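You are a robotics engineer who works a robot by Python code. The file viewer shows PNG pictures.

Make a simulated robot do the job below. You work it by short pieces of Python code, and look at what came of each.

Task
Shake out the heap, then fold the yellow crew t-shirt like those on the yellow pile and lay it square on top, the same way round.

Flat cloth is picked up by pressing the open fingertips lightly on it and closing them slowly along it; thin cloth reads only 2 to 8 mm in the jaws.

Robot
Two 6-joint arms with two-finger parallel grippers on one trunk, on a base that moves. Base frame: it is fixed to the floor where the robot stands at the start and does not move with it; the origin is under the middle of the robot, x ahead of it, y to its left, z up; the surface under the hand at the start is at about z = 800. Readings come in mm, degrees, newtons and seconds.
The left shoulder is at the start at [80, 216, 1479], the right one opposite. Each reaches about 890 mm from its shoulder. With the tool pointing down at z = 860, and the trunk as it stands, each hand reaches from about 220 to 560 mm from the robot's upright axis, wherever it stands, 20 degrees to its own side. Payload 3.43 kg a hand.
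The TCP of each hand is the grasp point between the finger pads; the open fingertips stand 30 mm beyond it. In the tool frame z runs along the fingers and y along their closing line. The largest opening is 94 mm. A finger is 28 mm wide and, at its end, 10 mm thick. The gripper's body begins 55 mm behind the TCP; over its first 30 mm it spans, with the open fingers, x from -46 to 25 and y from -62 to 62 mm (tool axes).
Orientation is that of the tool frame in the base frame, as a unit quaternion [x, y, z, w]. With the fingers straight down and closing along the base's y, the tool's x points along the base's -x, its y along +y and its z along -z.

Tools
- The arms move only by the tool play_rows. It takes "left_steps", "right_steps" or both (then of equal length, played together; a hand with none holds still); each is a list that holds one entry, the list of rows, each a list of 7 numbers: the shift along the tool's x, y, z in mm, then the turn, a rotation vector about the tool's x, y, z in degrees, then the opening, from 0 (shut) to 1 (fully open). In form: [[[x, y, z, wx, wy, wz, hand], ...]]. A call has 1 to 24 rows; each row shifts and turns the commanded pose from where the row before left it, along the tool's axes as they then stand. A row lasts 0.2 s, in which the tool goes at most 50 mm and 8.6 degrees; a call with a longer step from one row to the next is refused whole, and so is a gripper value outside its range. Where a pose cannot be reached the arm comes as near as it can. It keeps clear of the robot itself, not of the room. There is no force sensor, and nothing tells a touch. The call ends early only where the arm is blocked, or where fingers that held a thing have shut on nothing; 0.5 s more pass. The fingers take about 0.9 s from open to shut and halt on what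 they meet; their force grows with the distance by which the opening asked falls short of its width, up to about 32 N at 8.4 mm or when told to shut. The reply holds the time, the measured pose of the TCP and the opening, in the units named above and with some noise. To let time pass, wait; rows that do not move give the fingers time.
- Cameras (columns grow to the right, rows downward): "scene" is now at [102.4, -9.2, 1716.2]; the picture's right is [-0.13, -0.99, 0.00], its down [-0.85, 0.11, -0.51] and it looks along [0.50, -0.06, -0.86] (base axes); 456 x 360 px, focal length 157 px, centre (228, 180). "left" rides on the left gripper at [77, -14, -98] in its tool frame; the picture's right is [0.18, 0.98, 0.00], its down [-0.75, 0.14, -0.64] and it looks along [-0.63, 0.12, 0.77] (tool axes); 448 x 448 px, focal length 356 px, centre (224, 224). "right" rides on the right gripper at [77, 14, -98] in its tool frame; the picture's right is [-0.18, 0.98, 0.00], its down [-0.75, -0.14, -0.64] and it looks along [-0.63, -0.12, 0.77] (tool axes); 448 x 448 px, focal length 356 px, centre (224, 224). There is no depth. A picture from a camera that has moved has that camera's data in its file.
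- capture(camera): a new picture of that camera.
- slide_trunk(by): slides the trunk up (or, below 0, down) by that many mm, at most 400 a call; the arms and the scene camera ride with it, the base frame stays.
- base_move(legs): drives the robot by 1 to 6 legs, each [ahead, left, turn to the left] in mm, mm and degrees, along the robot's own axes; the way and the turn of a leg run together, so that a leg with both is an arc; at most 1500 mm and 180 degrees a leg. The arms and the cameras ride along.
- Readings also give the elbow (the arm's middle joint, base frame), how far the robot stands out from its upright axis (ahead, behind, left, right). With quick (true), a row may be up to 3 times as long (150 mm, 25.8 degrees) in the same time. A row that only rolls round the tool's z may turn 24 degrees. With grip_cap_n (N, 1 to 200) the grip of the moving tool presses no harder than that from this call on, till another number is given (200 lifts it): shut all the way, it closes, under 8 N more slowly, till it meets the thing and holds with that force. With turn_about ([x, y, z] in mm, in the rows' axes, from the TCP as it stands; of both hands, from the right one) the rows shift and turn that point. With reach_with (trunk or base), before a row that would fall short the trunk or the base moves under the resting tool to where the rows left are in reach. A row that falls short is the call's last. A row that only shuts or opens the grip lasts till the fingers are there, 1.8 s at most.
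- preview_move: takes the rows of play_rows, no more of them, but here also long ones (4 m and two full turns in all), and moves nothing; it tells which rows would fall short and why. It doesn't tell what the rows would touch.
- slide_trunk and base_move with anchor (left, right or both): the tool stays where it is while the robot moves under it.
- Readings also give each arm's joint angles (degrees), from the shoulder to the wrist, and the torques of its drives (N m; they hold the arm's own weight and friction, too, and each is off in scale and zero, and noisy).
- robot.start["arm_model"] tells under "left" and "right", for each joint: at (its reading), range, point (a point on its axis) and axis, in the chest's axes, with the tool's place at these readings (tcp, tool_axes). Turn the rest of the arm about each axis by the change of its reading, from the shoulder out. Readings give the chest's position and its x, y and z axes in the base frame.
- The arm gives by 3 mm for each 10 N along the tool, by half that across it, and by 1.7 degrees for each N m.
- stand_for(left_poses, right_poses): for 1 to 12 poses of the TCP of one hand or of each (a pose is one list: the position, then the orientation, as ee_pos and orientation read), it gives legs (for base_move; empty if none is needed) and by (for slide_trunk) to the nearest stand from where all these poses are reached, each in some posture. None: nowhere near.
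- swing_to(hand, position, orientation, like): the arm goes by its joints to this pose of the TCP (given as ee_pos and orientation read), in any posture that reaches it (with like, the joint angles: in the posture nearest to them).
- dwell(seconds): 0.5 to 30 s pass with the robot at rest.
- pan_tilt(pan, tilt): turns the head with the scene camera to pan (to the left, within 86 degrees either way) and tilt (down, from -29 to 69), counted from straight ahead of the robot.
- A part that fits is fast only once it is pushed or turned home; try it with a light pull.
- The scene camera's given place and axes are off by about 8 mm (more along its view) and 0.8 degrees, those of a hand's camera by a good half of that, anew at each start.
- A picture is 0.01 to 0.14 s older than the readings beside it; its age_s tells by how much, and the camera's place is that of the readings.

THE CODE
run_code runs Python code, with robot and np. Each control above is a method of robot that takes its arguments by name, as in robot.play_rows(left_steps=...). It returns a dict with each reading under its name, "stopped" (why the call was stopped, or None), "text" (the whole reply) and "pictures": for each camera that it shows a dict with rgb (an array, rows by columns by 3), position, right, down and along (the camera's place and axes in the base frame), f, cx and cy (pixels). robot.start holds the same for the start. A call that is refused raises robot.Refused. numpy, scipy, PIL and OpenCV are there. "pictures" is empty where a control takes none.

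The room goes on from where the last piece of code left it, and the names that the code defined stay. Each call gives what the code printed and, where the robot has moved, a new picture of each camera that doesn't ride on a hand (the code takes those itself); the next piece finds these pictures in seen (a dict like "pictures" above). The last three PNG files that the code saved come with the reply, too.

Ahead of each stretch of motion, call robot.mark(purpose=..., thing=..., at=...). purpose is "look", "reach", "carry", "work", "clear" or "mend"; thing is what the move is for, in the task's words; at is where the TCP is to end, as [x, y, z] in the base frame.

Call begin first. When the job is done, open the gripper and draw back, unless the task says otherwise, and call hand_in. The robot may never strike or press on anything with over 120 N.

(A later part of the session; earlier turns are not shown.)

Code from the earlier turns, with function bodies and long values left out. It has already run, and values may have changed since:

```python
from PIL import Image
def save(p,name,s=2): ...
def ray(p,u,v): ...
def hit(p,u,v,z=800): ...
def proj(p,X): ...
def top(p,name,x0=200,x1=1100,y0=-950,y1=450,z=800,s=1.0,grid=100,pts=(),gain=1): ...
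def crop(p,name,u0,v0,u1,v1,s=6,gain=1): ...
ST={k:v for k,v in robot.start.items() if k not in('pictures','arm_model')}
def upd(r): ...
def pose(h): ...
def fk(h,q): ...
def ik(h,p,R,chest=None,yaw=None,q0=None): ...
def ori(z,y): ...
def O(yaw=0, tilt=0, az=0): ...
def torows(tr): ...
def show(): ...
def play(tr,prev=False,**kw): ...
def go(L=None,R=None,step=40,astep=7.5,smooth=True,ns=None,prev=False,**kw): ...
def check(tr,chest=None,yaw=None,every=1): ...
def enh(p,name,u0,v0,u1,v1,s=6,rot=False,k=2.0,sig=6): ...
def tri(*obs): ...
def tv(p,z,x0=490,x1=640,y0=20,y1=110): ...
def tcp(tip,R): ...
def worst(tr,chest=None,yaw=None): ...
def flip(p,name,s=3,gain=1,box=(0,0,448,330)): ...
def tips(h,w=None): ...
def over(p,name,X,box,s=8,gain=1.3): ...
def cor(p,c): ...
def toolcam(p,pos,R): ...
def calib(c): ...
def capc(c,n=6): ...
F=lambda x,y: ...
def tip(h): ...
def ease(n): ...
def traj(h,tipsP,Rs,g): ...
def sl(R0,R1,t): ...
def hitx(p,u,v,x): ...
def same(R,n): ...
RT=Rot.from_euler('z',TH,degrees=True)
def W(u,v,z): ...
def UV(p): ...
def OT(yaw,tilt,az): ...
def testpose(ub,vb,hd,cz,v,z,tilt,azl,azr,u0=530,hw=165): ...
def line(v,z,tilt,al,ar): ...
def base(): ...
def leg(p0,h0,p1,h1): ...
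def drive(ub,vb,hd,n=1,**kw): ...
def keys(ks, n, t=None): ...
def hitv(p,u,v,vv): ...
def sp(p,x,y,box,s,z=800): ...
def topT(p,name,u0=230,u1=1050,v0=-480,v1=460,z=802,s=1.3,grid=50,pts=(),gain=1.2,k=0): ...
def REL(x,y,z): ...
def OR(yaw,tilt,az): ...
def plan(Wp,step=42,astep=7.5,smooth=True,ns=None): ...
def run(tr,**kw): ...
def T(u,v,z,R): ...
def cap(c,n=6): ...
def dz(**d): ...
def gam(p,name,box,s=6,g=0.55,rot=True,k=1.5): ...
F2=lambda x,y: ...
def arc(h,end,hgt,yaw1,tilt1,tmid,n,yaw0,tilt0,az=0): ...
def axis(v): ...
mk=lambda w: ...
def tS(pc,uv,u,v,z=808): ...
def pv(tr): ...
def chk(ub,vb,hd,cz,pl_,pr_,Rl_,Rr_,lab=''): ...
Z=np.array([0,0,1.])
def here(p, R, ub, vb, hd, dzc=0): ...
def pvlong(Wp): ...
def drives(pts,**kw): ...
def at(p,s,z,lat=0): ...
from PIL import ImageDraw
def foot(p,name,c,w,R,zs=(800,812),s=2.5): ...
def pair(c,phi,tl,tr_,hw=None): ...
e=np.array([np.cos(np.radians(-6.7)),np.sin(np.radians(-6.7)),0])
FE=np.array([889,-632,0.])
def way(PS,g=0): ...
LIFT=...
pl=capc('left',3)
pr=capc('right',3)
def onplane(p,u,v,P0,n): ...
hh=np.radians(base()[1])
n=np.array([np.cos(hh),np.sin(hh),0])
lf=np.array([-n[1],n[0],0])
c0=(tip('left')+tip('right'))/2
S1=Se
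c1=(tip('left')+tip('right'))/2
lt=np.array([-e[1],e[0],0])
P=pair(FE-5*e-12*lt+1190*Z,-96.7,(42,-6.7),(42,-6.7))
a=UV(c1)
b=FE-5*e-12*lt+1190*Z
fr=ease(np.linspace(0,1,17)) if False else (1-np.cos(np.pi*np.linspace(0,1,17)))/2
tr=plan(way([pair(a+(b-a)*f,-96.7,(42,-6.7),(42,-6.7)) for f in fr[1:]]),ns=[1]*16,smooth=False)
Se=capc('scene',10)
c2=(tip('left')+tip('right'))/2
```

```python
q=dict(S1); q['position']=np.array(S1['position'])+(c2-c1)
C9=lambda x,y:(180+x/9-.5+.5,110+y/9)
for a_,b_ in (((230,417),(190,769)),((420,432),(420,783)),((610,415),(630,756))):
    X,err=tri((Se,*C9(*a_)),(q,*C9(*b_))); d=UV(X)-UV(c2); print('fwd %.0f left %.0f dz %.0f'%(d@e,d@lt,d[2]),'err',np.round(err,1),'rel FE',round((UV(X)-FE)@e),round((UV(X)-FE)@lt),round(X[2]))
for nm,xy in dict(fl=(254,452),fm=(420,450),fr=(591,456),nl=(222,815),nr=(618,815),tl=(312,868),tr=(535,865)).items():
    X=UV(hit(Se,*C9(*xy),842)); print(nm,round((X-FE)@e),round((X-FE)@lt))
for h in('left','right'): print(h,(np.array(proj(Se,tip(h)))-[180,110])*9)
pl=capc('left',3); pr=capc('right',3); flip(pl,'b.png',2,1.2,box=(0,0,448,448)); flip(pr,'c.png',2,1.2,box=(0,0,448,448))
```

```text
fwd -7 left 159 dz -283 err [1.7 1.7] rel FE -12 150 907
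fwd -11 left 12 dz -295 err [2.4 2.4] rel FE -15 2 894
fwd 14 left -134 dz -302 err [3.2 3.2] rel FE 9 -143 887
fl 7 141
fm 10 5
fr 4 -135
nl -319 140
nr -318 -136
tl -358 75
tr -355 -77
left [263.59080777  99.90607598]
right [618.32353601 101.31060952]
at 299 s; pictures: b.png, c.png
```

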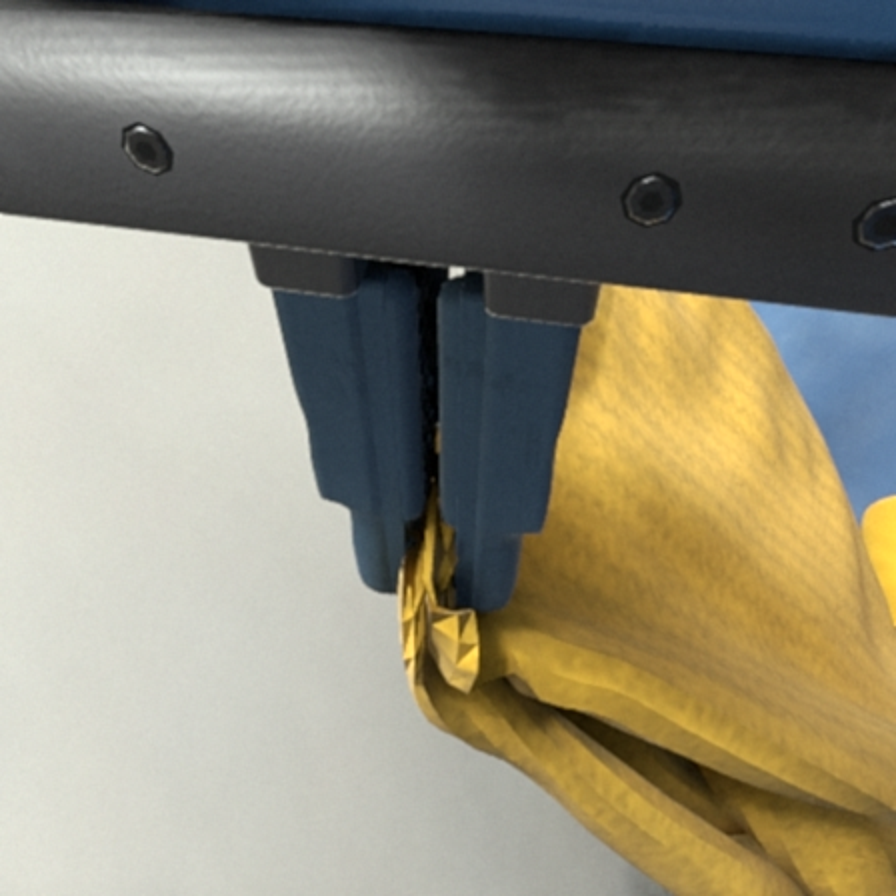

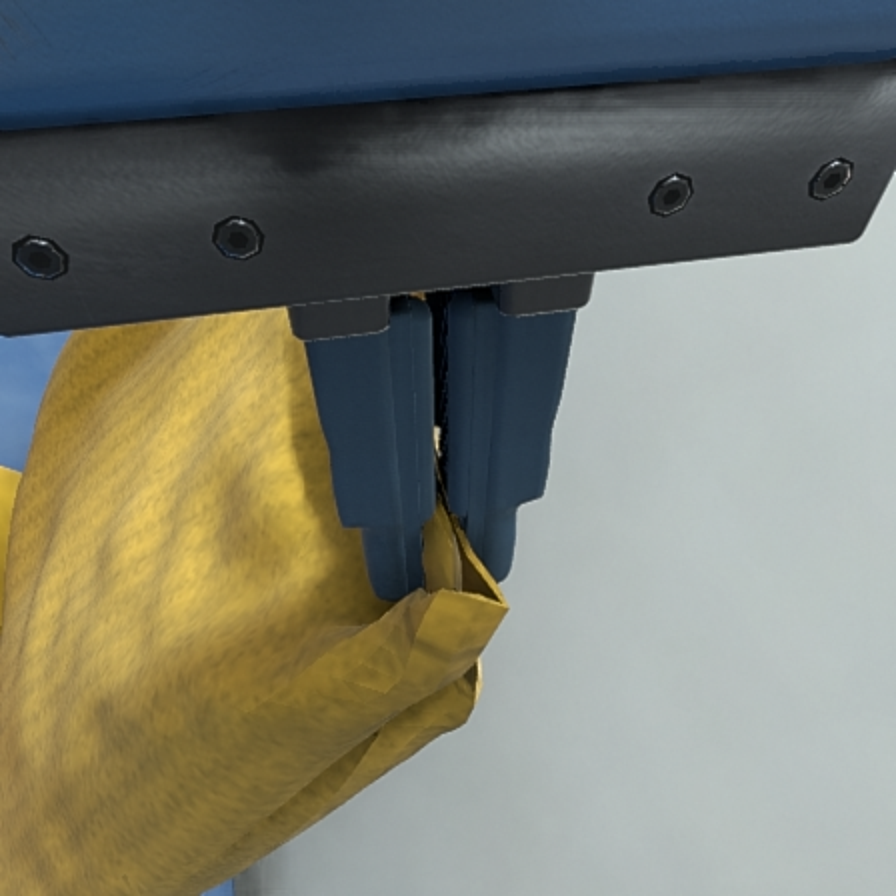

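```python
def lay(x,h,t,roll,lat=3):
    c=FE-(4+x)*e+lat*lt+(842+h)*Z
    a,b,Ra,Rb=pair(c,-99.7,(t,-9.7),(t,-9.7))
    return a-roll*Z,b+roll*Z,Ra,Rb
PS=[lay(0,322,42,4,-1),lay(1,300,42,6,2),lay(6,290,42,6),lay(18,279,42,5),lay(45,258,42,4),lay(100,212,44,2),lay(160,155,47,1),lay(215,100,50,0)]
tr=plan(way(PS),ns=[3,3,2,2,3,5,5,5])
robot.mark(purpose='carry',thing='folded yellow t-shirt',at=T(*lay(295,14,55,0)[0],lay(295,14,55,0)[2]).tolist())
for i in (slice(0,25),): pass
run(tr); show(); print(UV(tip('left')),UV(tip('right')))
Se=capc('scene',10); crop(Se,'a.png',180,110,280,220,s=9)
pl=capc('left',3); pr=capc('right',3); flip(pl,'b.png',2,1.2,box=(0,0,448,448)); flip(pr,'c.png',2,1.2,box=(0,0,448,448))
```

```text
left 28 rows; max err 0 at 2 qmin [-13.   7.  44. -13. -64. -83.] qmax [ -8.  53.  79.  -5. -38. -73.] max dq 3.0 low elbow [ 248. -338. 1150.] last q [-13.   7.  79. -13. -38. -73.]
right 28 rows; max err 0 at 7 qmin [-18.   7.  49. -25. -64. -80.] qmax [ -9.  52.  80.  -7. -41. -57.] max dq 3.0 low elbow [ 232. -725. 1150.] last q [-18.   7.  80. -25. -41. -57.]
left [ 708.1 -433.1  961.5] z [ 0.76 -0.06 -0.64] y [ 0.64 -0.05  0.77] w 7.5 q [-13.3, 7.1, 0.0, 79.4, -13.4, -37.7, -72.4] elb [248.0, -338.0, 1150.0]
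right [ 689.7 -648.5  961.1] z [ 0.76 -0.07 -0.64] y [-0.64  0.05 -0.76] w 6.8 q [-18.4, 6.8, 0.0, 79.7, -25.0, -41.4, -56.5] elb [231.0, -725.0, 1150.0]
t 306.3 base [77.6, -532.3, -1.8] chest [82.5, -529.7, 1505.2] out [660.0, 380.0, 330.0, 350.0]
[ 690.31635398 -496.95294133  942.20546363] [ 653.1579552  -710.11135576  941.77741132]
at 307 s; pictures: scene, a.png, b.png, c.png
```

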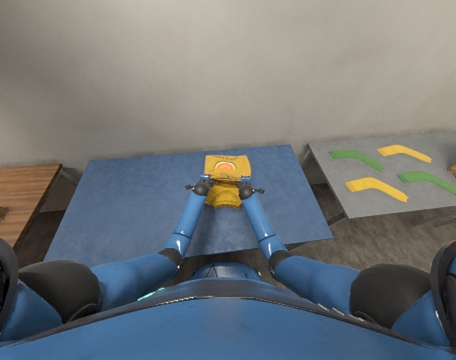

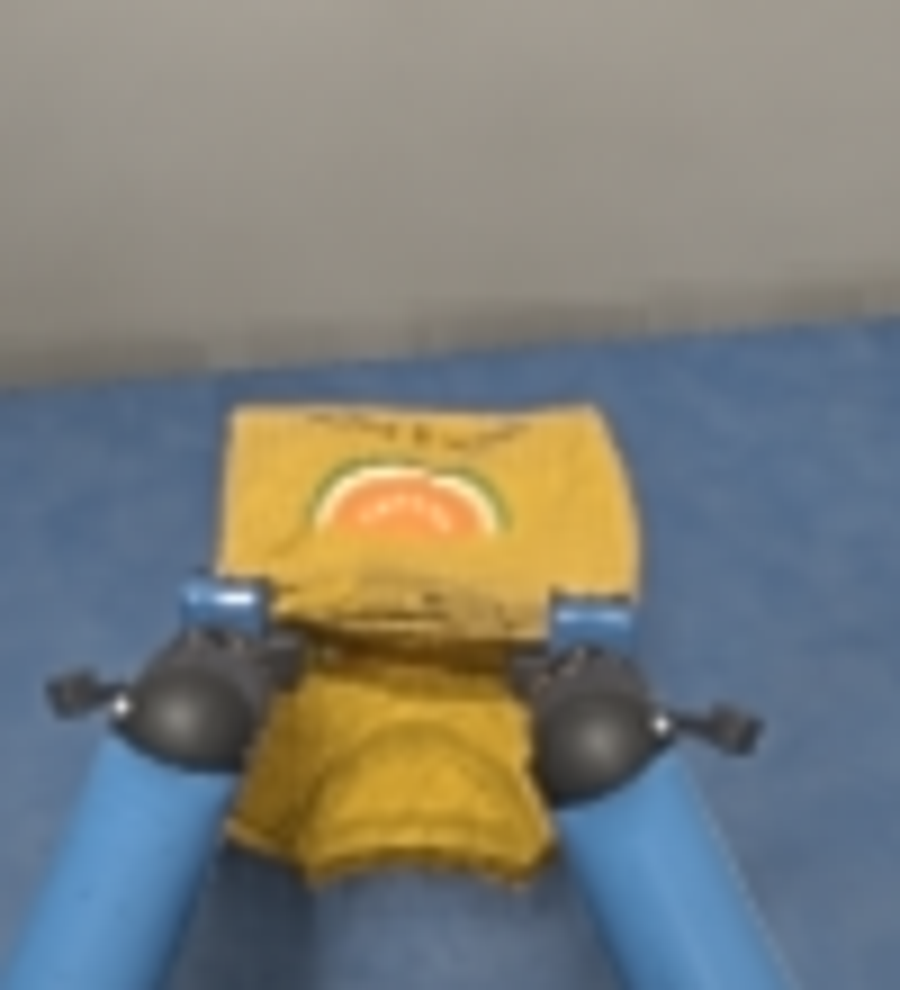

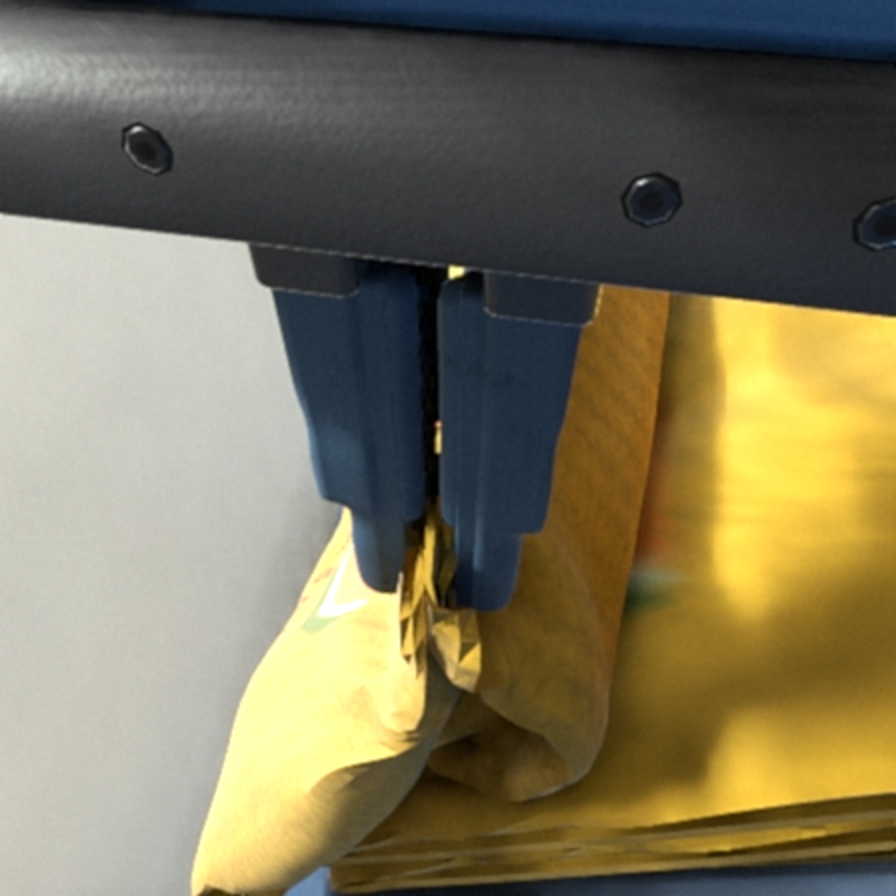

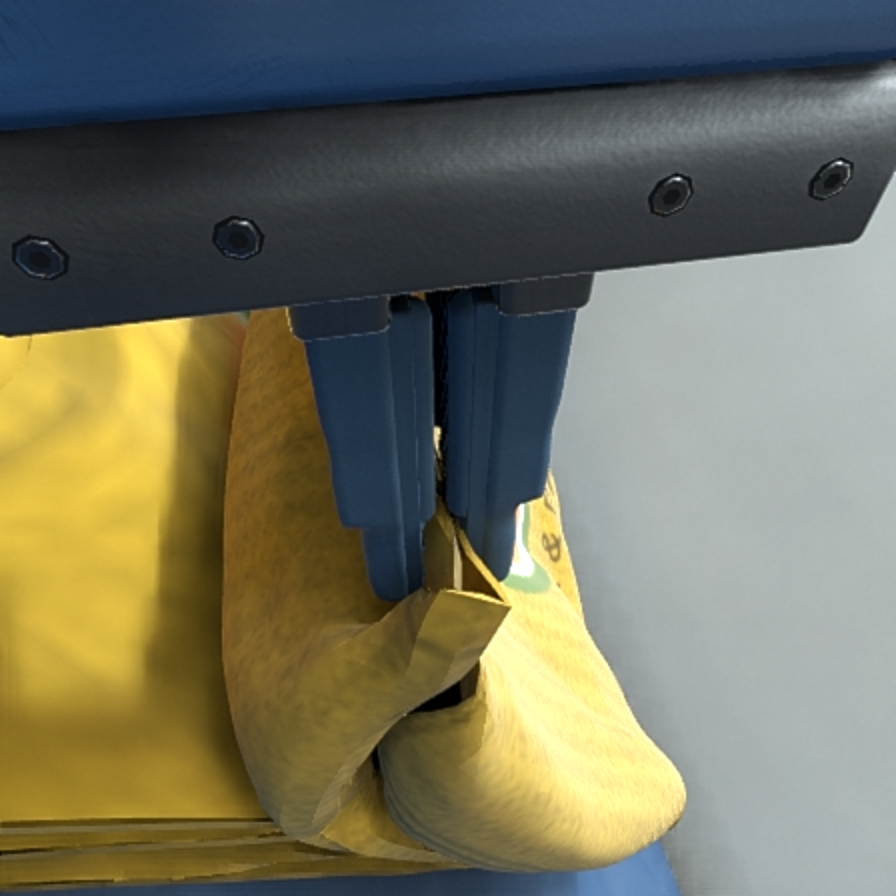

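```python
FF=lambda x,y:(448-x/2,448-y/2)
def rel(X): X=UV(X); return (round((X-FE)@e),round((X-FE)@lt),round(X[2]))
for nm,pc,a_,b_ in (('&',pr,(550,548),(420,436)),('rind R',pr,(520,590),(508,525)),('rind L',pl,(305,630),(311,510)),('cornerL',pl,(193,880),(232,408)),('cornerR',pr,(686,790),(595,406))):
    X,err=tri((pc,*FF(*a_)),(Se,*C9(*b_))); print(nm,rel(X),np.round(err,1))
for nm,p_ in(('L',pl),('R',pr)):
    print(nm,rel(np.array(p_['position'])))
print(rel(np.array(Se['position'])))
def mark3(p,name,pts,s=2):
    im=Image.fromarray(np.clip(p['rgb'].astype(float)*1.0,0,255).astype(np.uint8)).resize((448*s,448*s),Image.BICUBIC).rotate(180); d=ImageDraw.Draw(im)
    for line,col in pts:
        q=[]
        for (a,l,z) in line:
            u,v=proj(p,W(*(FE+a*e+l*lt+z*Z))); q.append(((448-u)*s,(448-v)*s))
        d.line(q,fill=col,width=2)
    im.save(name)
box=lambda z:[(-200,141,z),(3,141,z),(3,-135,z),(-200,-135,z)]
mark3(pl,'b.png',[(box(842),'red'),(box(800),'blue'),(box(900),'green')]); mark3(pr,'c.png',[(box(842),'red'),(box(800),'blue'),(box(900),'green')])
```

```text
& (5, 4, 866) [0.7 0.7]
rind R (-104, -63, 894) [1.8 1.8]
rind L (-108, 84, 916) [1.6 1.6]
cornerL (16, 149, 879) [7.8 7.8]
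cornerR (19, -134, 885) [1.3 1.3]
L (-312, 194, 1010)
R (-337, -182, 1015)
(-740, -6, 1741)
at 307 s; pictures: b.png, c.png
```

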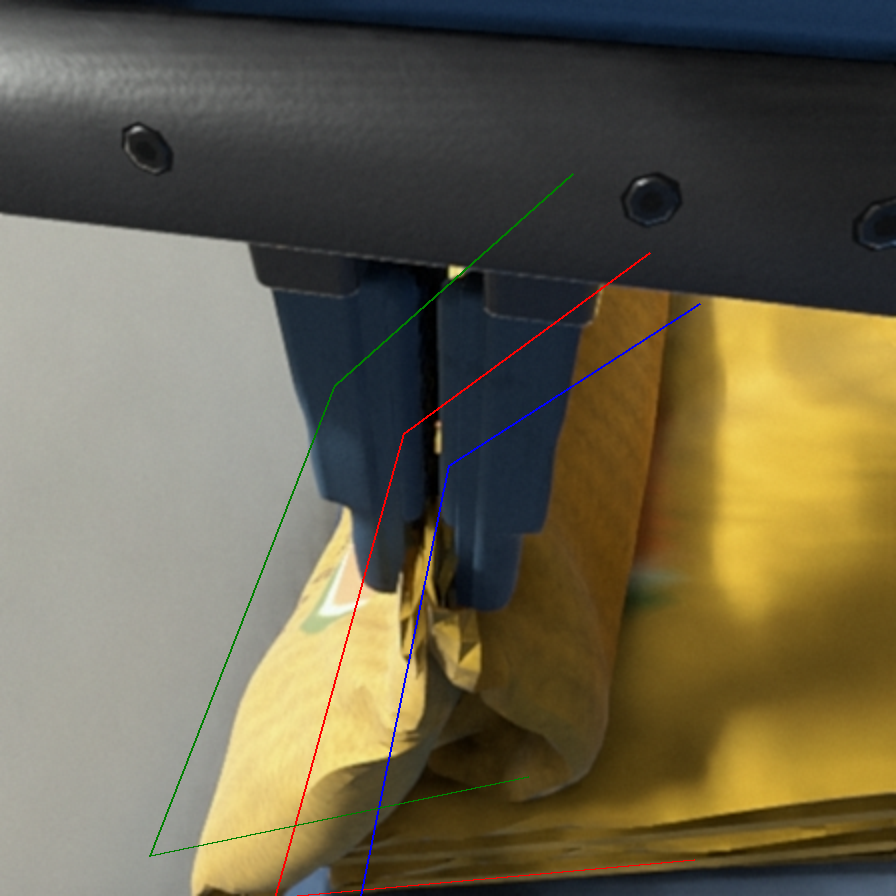

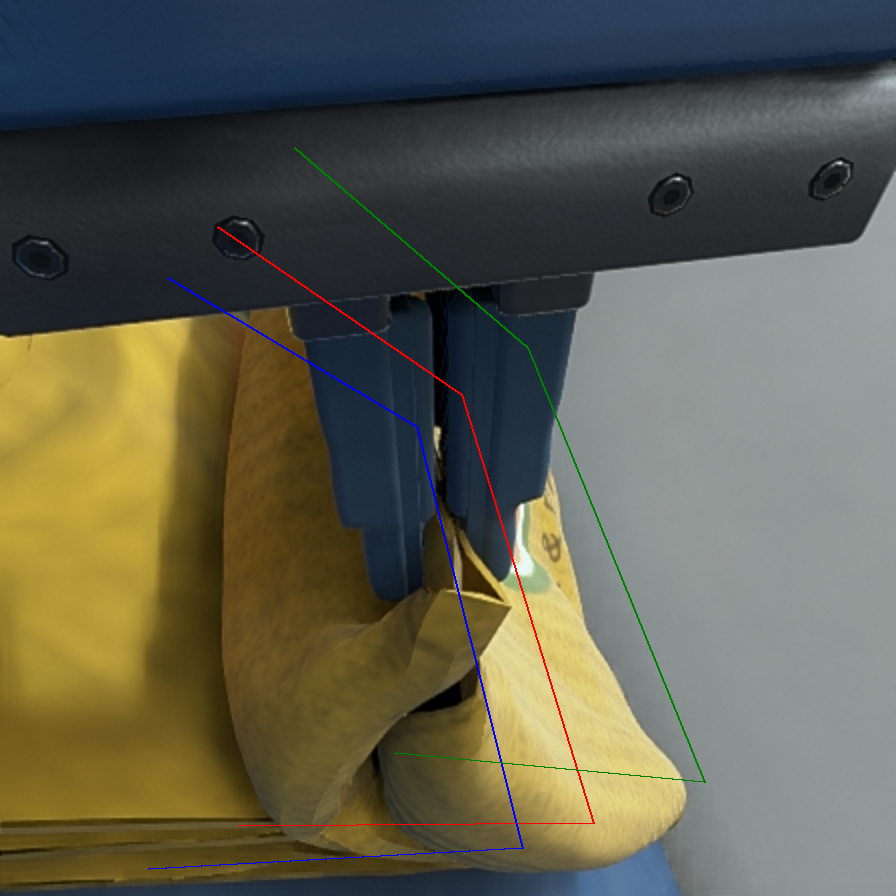

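```python
PS=[lay(252,88,52,0),lay(281,52,54,0),lay(296,19,55,0)]
tr=plan(way(PS),ns=[4,4,4])
run(tr); show(); print(rel(tip('left')),rel(tip('right')))
Se=capc('scene',10); crop(Se,'a.png',180,110,280,220,s=9)
pl=capc('left',3); pr=capc('right',3)
box=lambda z:[(-319,141,z),(3,141,z),(3,-135,z),(-319,-135,z)]
mark3(pl,'b.png',[(box(842),'red')]); mark3(pr,'c.png',[(box(842),'red')])
```

```text
left 12 rows; max err 0 at 12 qmin [-17.  -3.  72. -38. -38. -72.] qmax [-13.   7.  83. -14. -19. -45.] max dq 4.0 low elbow [ 188. -323. 1142.] last q [-17.  -2.  72. -38. -19. -45.]
right 12 rows; max err 0 at 9 qmin [-24.  -3.  72. -53. -41. -56.] qmax [-18.   7.  83. -25. -28. -25.] max dq 4.0 low elbow [ 175. -740. 1142.] last q [-24.  -2.  72. -53. -28. -25.]
left [ 624.4 -430.   880.8] z [ 0.82 -0.07 -0.56] y [ 0.56 -0.05  0.83] w 7.7 q [-17.1, -2.7, 0.0, 72.3, -38.8, -18.8, -44.7] elb [187.0, -323.0, 1142.0]
right [ 607.2 -644.9  880.5] z [ 0.82 -0.07 -0.56] y [-0.56  0.04 -0.83] w 7.0 q [-24.1, -2.2, 0.0, 71.7, -53.9, -27.6, -23.5] elb [176.0, -739.0, 1142.0]
t 309.5 base [77.6, -532.3, -1.8] chest [80.5, -529.4, 1505.4] out [570.0, 380.0, 330.0, 350.0]
(-295, 111, 864) (-306, -104, 864)
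at 310 s; pictures: scene, a.png, b.png, c.png
```

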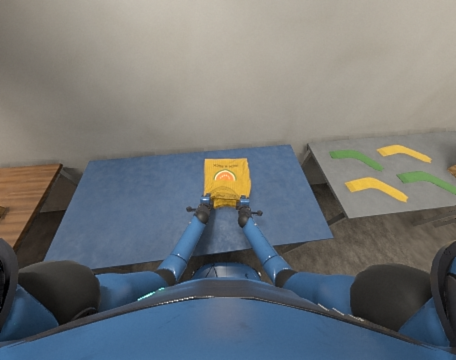

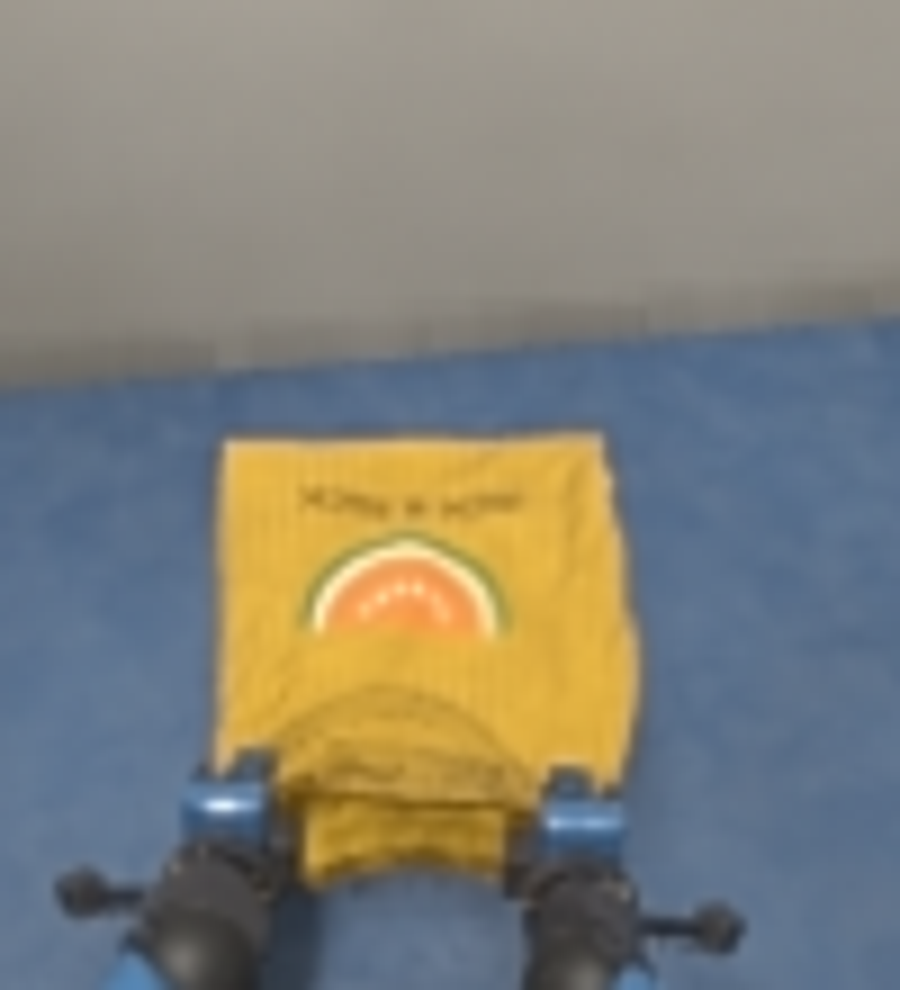

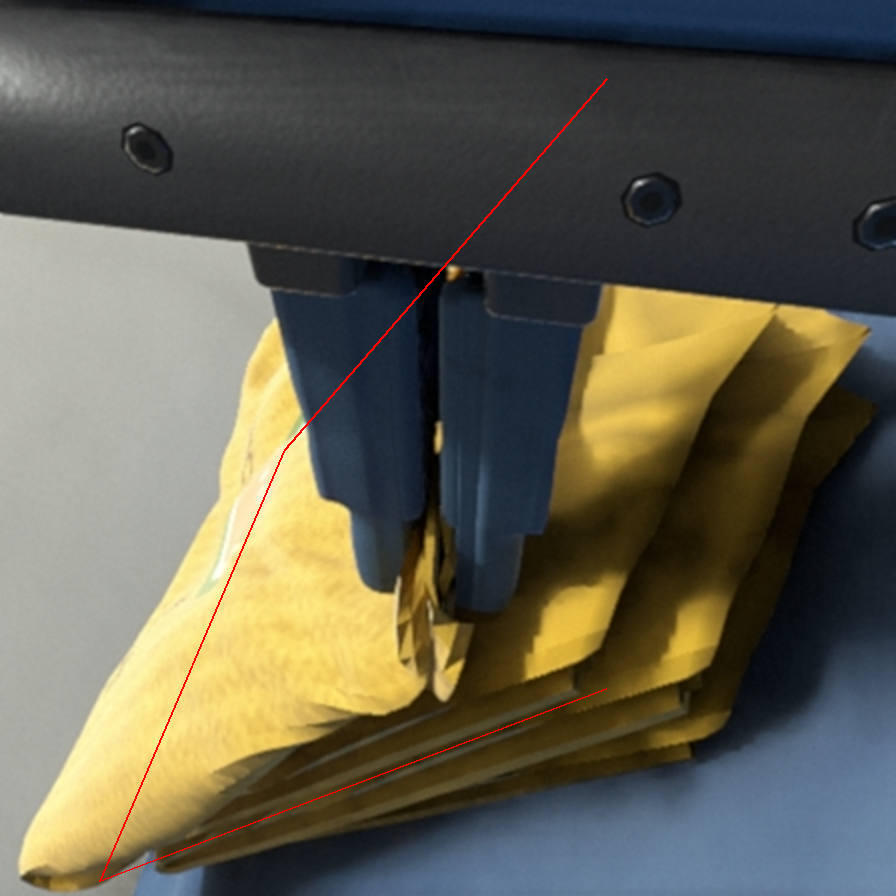

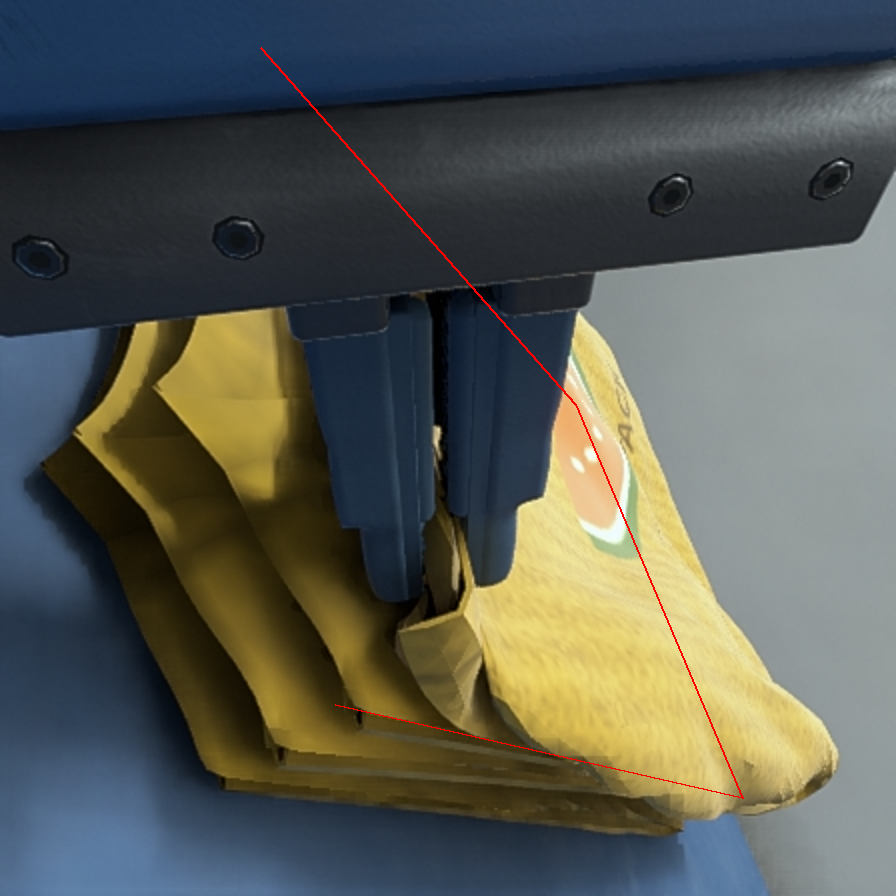

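```python
for nm,pc,a_,b_ in (('rind R',pr,(632,558),(510,634)),('rind L',pl,(197,594),(303,630)),('cornerL',pl,(22,875),(223,439)),('cornerR',pr,(832,762),(603,432)),('sideR',pr,(700,818),(640,670)),('sideL',pl,(250,770),(217,700))):
    X,err=tri((pc,*FF(*a_)),(Se,*C9(*b_))); print(nm,rel(X),np.round(err,1))
for nm,xy in dict(fl=(223,439),fm=(420,438),fr=(603,432),r1=(625,540),r2=(640,670),r3=(628,770),l1=(220,550),l2=(216,750),apex=(407,532),neck=(395,686)).items():
    print(nm,[rel(hit(Se,*C9(*xy),z))[:2] for z in (855,870)])
# pile seen by the hand cameras
for nm,pc,xy in (('top corner L',pl,(600,652)),('top corner R',pr,(345,700)),('top tip R',pr,(155,388)),('top tip L',pl,(777,305))):
    print(nm,[rel(hit(pc,*FF(*xy),z)) for z in (842,850)])
for nm,pc,xy in (('bottom corner L',pl,(690,757)),('bottom corner R',pr,(222,790)),('bot far L',pl,(160,872)),('bot far R',pr,(682,833))):
    print(nm,[rel(hit(pc,*FF(*xy),z)) for z in (801,)])
print(ST['left_joint torques'],ST['right_joint torques'])
```

```text
rind R (-185, -67, 874) [5.8 5.8]
rind L (-193, 89, 887) [3. 3.]
cornerL (-13, 155, 878) [6.1 6.1]
cornerR (-14, -136, 892) [2.7 2.7]
sideR (-218, -157, 873) [2.3 2.3]
sideL (-243, 147, 870) [1.2 1.2]
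fl [(9, 165), (-3, 162)]
fm [(12, 5), (-1, 5)]
fr [(19, -145), (6, -142)]
r1 [(-90, -155), (-101, -153)]
r2 [(-208, -158), (-217, -155)]
r3 [(-290, -144), (-297, -141)]
l1 [(-102, 158), (-113, 155)]
l2 [(-276, 146), (-284, 144)]
apex [(-84, 14), (-95, 14)]
neck [(-223, 21), (-231, 20)]
top corner L [(-317, 134, 842), (-326, 140, 850)]
top corner R [(-316, -134, 842), (-326, -138, 850)]
top tip R [(-361, -82, 842), (-367, -91, 850)]
top tip L [(-362, 79, 842), (-366, 90, 850)]
bottom corner L [(-301, 134, 801)]
bottom corner R [(-309, -137, 801)]
bot far L [(66, 121, 801)]
bot far R [(18, -140, 801)]
[0.03, 3.64, 0.18, 5.03, 0.05, -0.17, -0.03] [-0.12, 5.32, 0.2, 5.46, 0.13, -0.07, -0.08]
at 310 s; pictures: none, as the robot has not moved
```

```python
E_=RT.apply(e); Wp={}
for h in('left','right'):
    p,R=pose(h); y=R.apply([0,1,0]); y=y*np.sign(y[2]); z=R.apply([0,0,1])
    p1=p+10*y
    Wp[h]=[(p1,R,.3),(p1-4*E_+1*Z,R,.3),(p1-45*E_+4*Z,R,.3),(p1-90*E_+8*Z,R,.3)]
tr=plan(Wp,ns=[3,1,4,3])
robot.mark(purpose='clear',thing='folded yellow t-shirt',at=Wp['left'][-1][0].tolist())
run(tr); show(); print(rel(tip('left')),rel(tip('right')))
Se=capc('scene',10); crop(Se,'a.png',180,110,280,220,s=9)
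pl=capc('left',3); pr=capc('right',3)
mark3(pl,'b.png',[]); mark3(pr,'c.png',[])
```

```text
left 11 rows; max err 0 at 2 qmin [-23. -16.  72. -44. -24. -49.] qmax [-17.  -2.  88. -35. -19. -37.] max dq 3.0 low elbow [ 168. -317. 1141.] last q [-23. -16.  88. -44. -24. -37.]
right 11 rows; max err 0 at 2 qmin [-32. -15.  72. -55. -36. -27.] qmax [-24.  -2.  87. -51. -28. -19.] max dq 2.0 low elbow [ 157. -746. 1141.] last q [-32. -15.  87. -55. -36. -19.]
left [ 541.6 -427.3  894.8] z [ 0.82 -0.07 -0.57] y [ 0.57 -0.05  0.82] w 28.6 q [-23.3, -15.9, 0.0, 87.6, -43.6, -24.2, -37.1] elb [111.0, -290.0, 1147.0]
right [ 524.6 -644.   894.9] z [ 0.82 -0.07 -0.57] y [-0.57  0.04 -0.82] w 28.1 q [-32.1, -14.8, 0.0, 86.7, -54.9, -35.1, -19.2] elb [105.9, -776.0, 1146.0]
t 313.1 base [77.6, -532.3, -1.8] chest [82.1, -529.6, 1505.2] out [500.0, 380.0, 330.0, 350.0]
(-378, 112, 878) (-389, -105, 878)
at 313 s; pictures: scene, a.png, b.png, c.png
```

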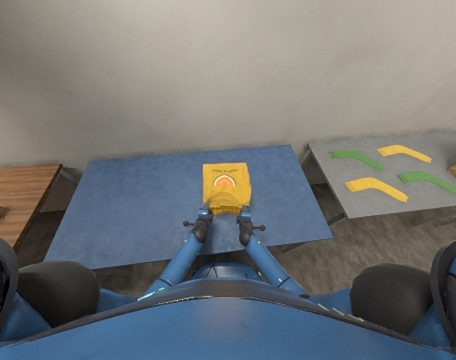

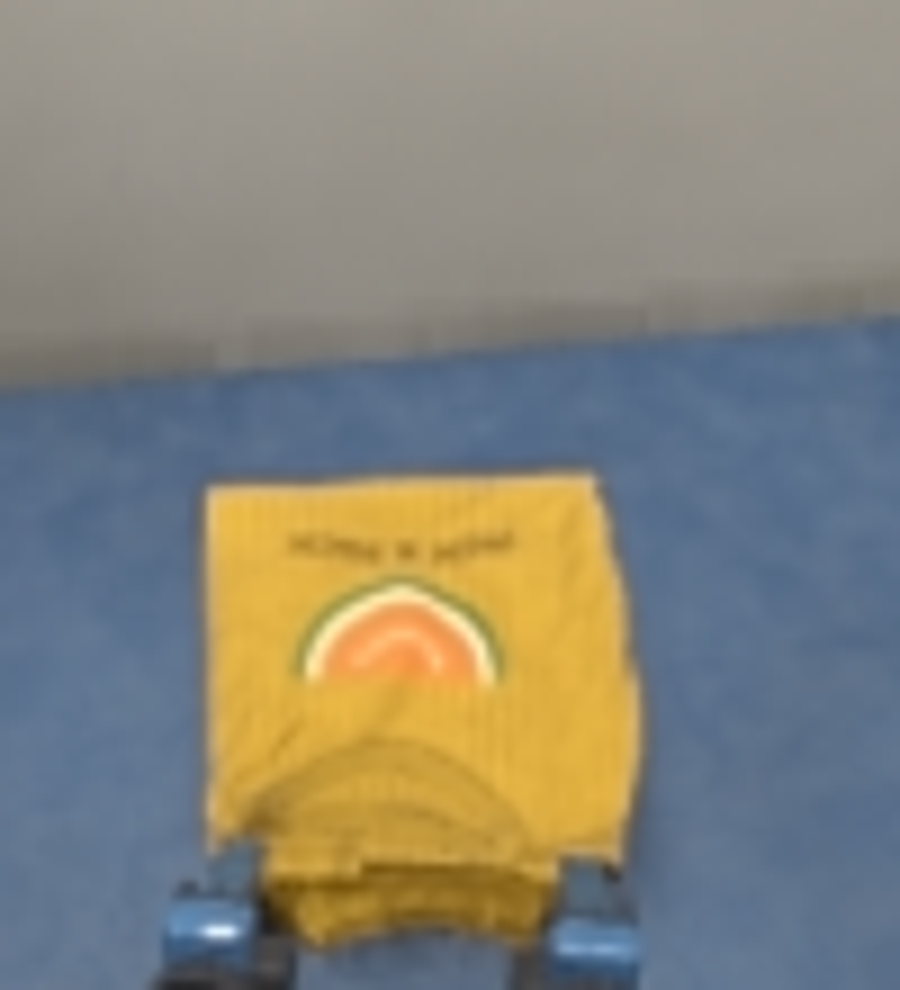

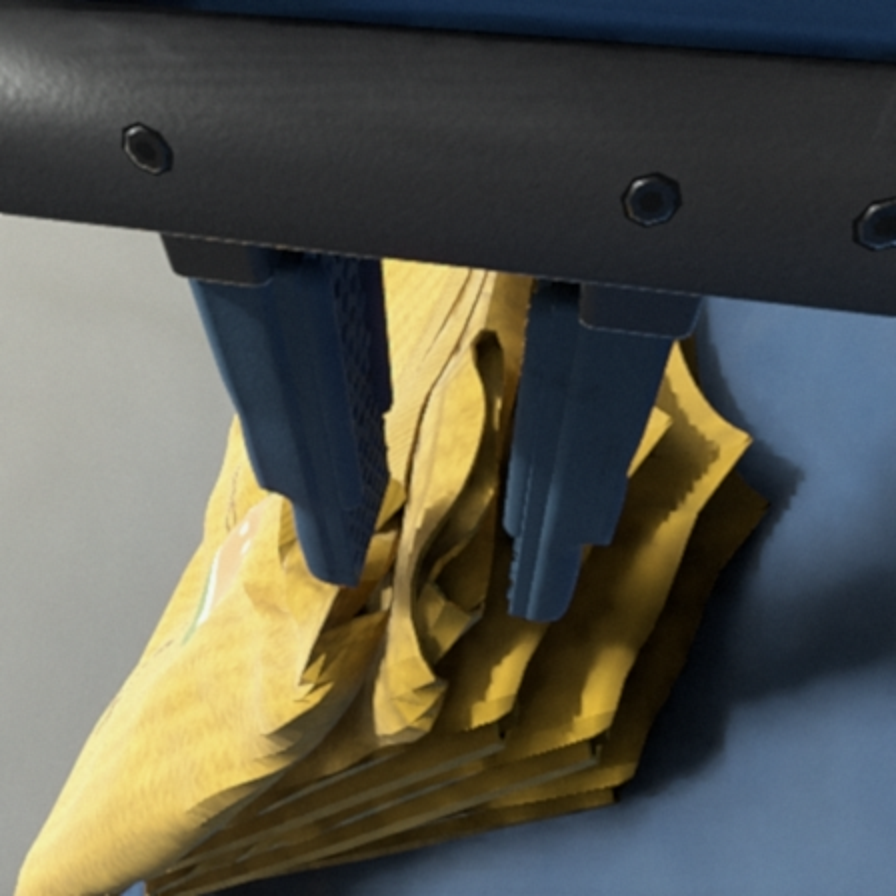

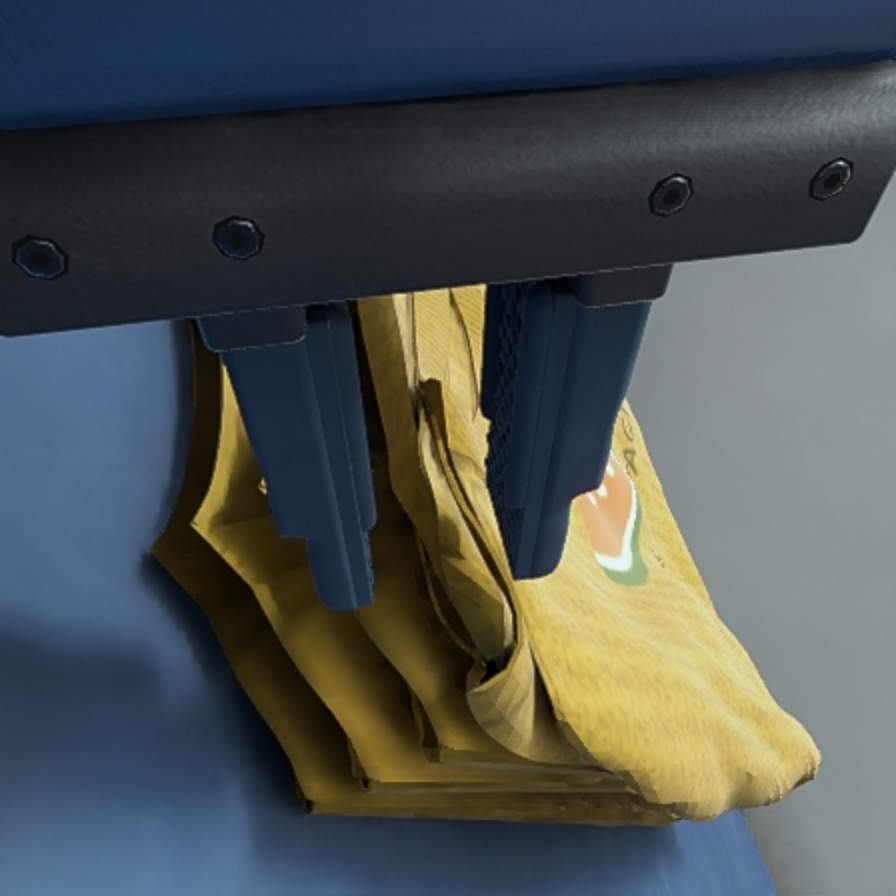

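```python
for nm,pc,xy,z in (('top corner L',pl,(513,722),842),('top tip L',pl,(670,417),842),('top corner R',pr,(412,720),842),('top tip R',pr,(262,485),842),('bottom corner L',pl,(617,803),801),('bottom corner R',pr,(306,813),801),('bot far R',pr,(672,825),801),('bot tip L',pl,(767,503),814),('bot tip R',pr,(150,552),814),('mid tip L',pl,(752,438),828),('mid tip R',pr,(191,525),828)):
    print(nm,rel(hit(pc,*FF(*xy),z)))
topT(Se,'a.png',400,950,-850,-400,z=865,s=2)
enh(pl,'b.png',130,40,330,330,s=4,rot=True,k=1.5); enh(pr,'c.png',130,40,330,330,s=4,rot=True,k=1.5)
```

```text
top corner L (-360, 131, 842)
top tip L (-408, 70, 842)
top corner R (-355, -128, 842)
top tip R (-402, -78, 842)
bottom corner L (-351, 134, 801)
bottom corner R (-350, -138, 801)
bot far R (-34, -133, 801)
bot tip L (-411, 81, 814)
bot tip R (-412, -86, 814)
mid tip L (-419, 75, 828)
mid tip R (-412, -86, 828)
at 313 s; pictures: a.png, b.png, c.png
```

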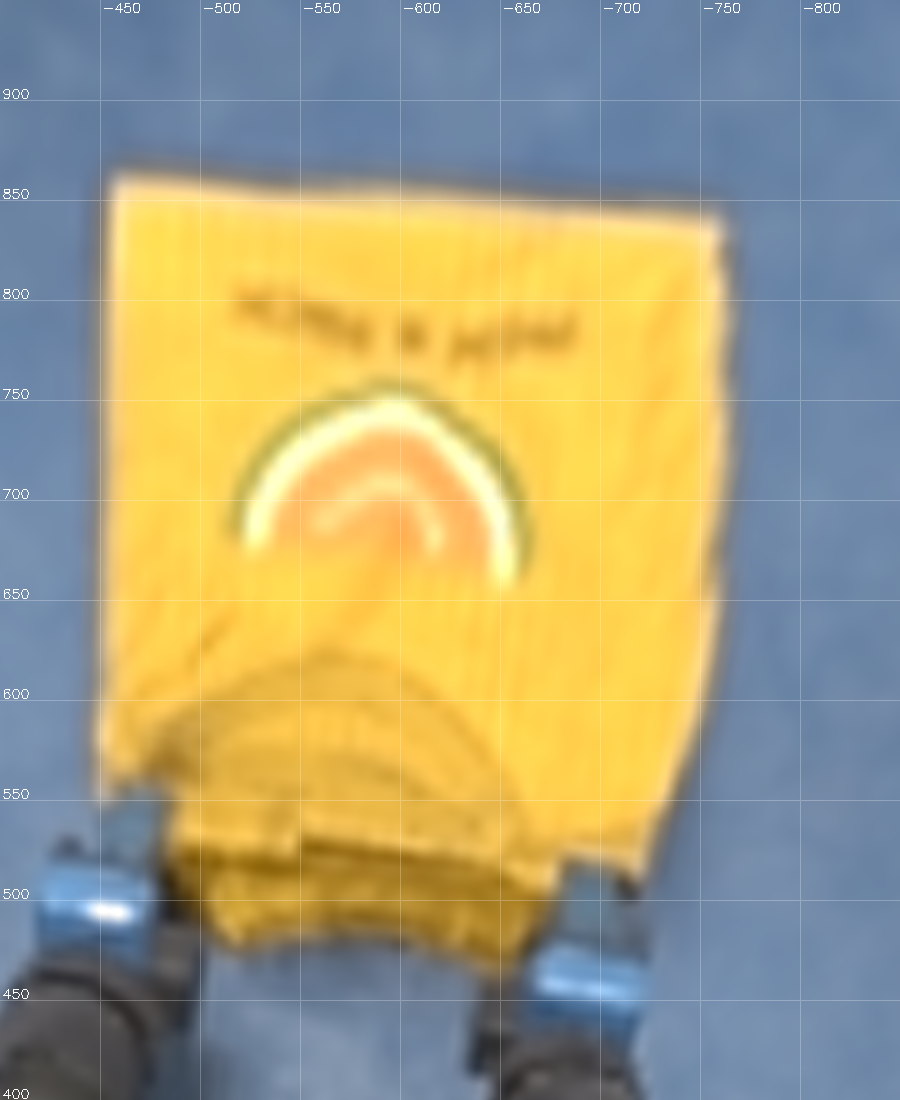

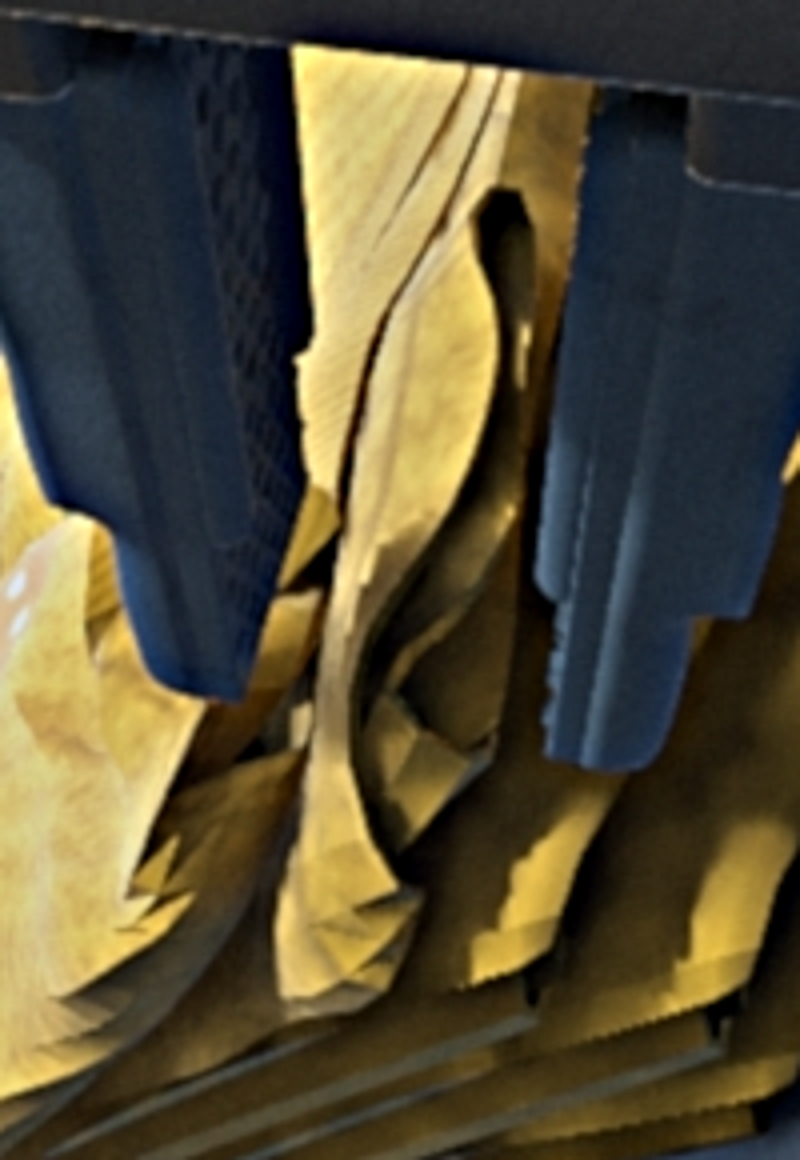

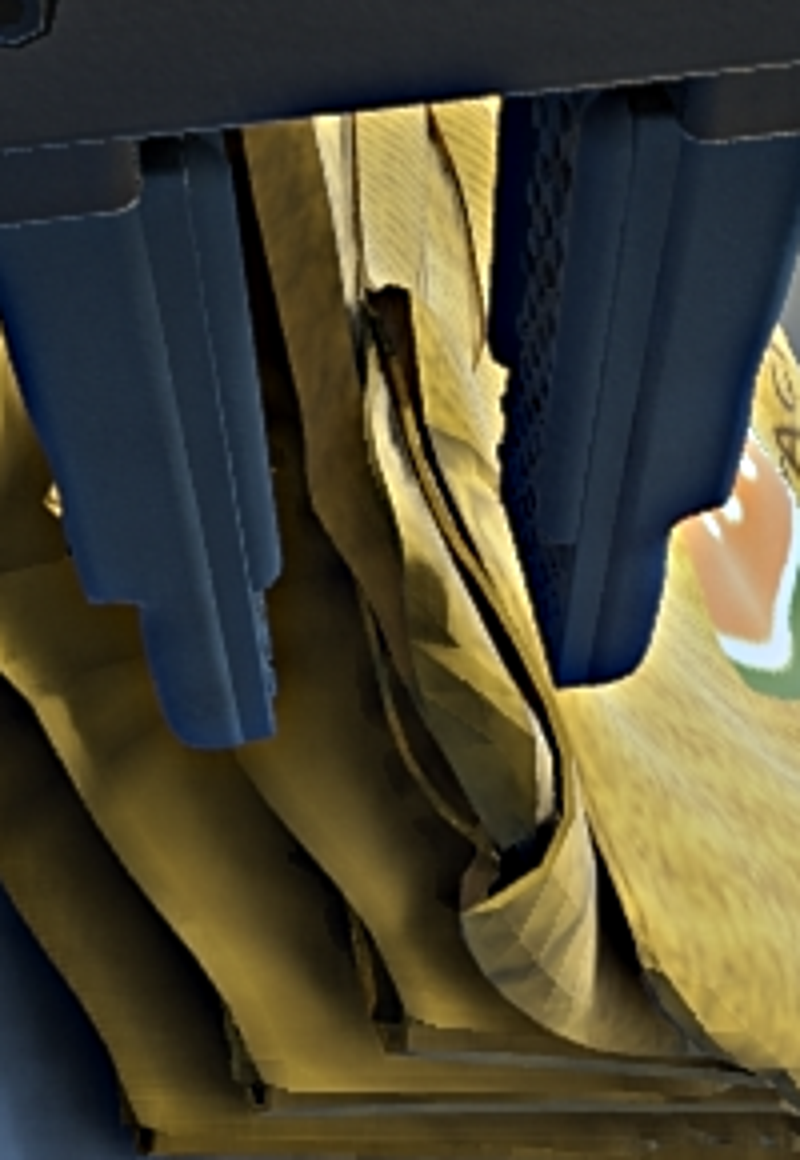

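```python
def PF(a,l,z): return FE+a*e+l*lt+z*Z
RLh=OT(-96.7,14,-6.7); RRh=OT(83.3,14,-6.7)
RLm=OT(-98,40,-8); RRm=OT(82,40,-8)
tr=plan({'left':[(T(*PF(-392,112,910),RLm),RLm,.5),(T(*PF(-365,100,930),RLh),RLh,.75)],'right':[(T(*PF(-400,-105,910),RRm),RRm,.5),(T(*PF(-368,-88,930),RRh),RRh,.75)]},step=30,astep=6)
robot.mark(purpose='mend',thing='shoulders of the folded yellow t-shirt',at=T(*PF(-365,100,930),RLh).tolist())
run(tr); show(); print(rel(tip('left')),rel(tip('right')))
pl0,pr0=pl,pr
Se=capc('scene',10); crop(Se,'a.png',180,130,280,240,s=9)
pl=capc('left',3); pr=capc('right',3); flip(pl,'b.png',2.5); flip(pr,'c.png',2.5)
```

```text
left 7 rows; max err 0 at 0 qmin [-23. -17.  87. -44. -86. -73.] qmax [-17.   3. 104.  -4. -24. -37.] max dq 15.0 low elbow [ 158. -312. 1141.] last q [-17.   3.  96.  -4. -86. -73.]
right 7 rows; max err 0 at 3 qmin [-32. -16.  87. -55. -86. -70.] qmax [-20.   3. 104.  -5. -35. -19.] max dq 17.0 low elbow [ 146. -751. 1141.] last q [-20.   3.  95.  -5. -86. -70.]
left [ 572.  -441.   958.4] z [ 0.24 -0.01 -0.97] y [ 0.97 -0.02  0.24] w 70.7 q [-17.3, 2.9, 0.0, 96.1, -4.2, -85.8, -72.4] elb [221.0, -335.0, 1145.0]
right [ 563.4 -628.5  959. ] z [ 0.24  0.   -0.97] y [-0.97  0.03 -0.24] w 70.7 q [-20.3, 3.5, 0.0, 95.4, -4.4, -85.8, -70.0] elb [211.0, -729.0, 1146.0]
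t 315.0 base [77.8, -532.3, -1.8] chest [82.7, -529.6, 1505.2] out [540.0, 380.0, 330.0, 350.0]
(-365, 100, 929) (-368, -87, 930)
at 315 s; pictures: scene, a.png, b.png, c.png
```

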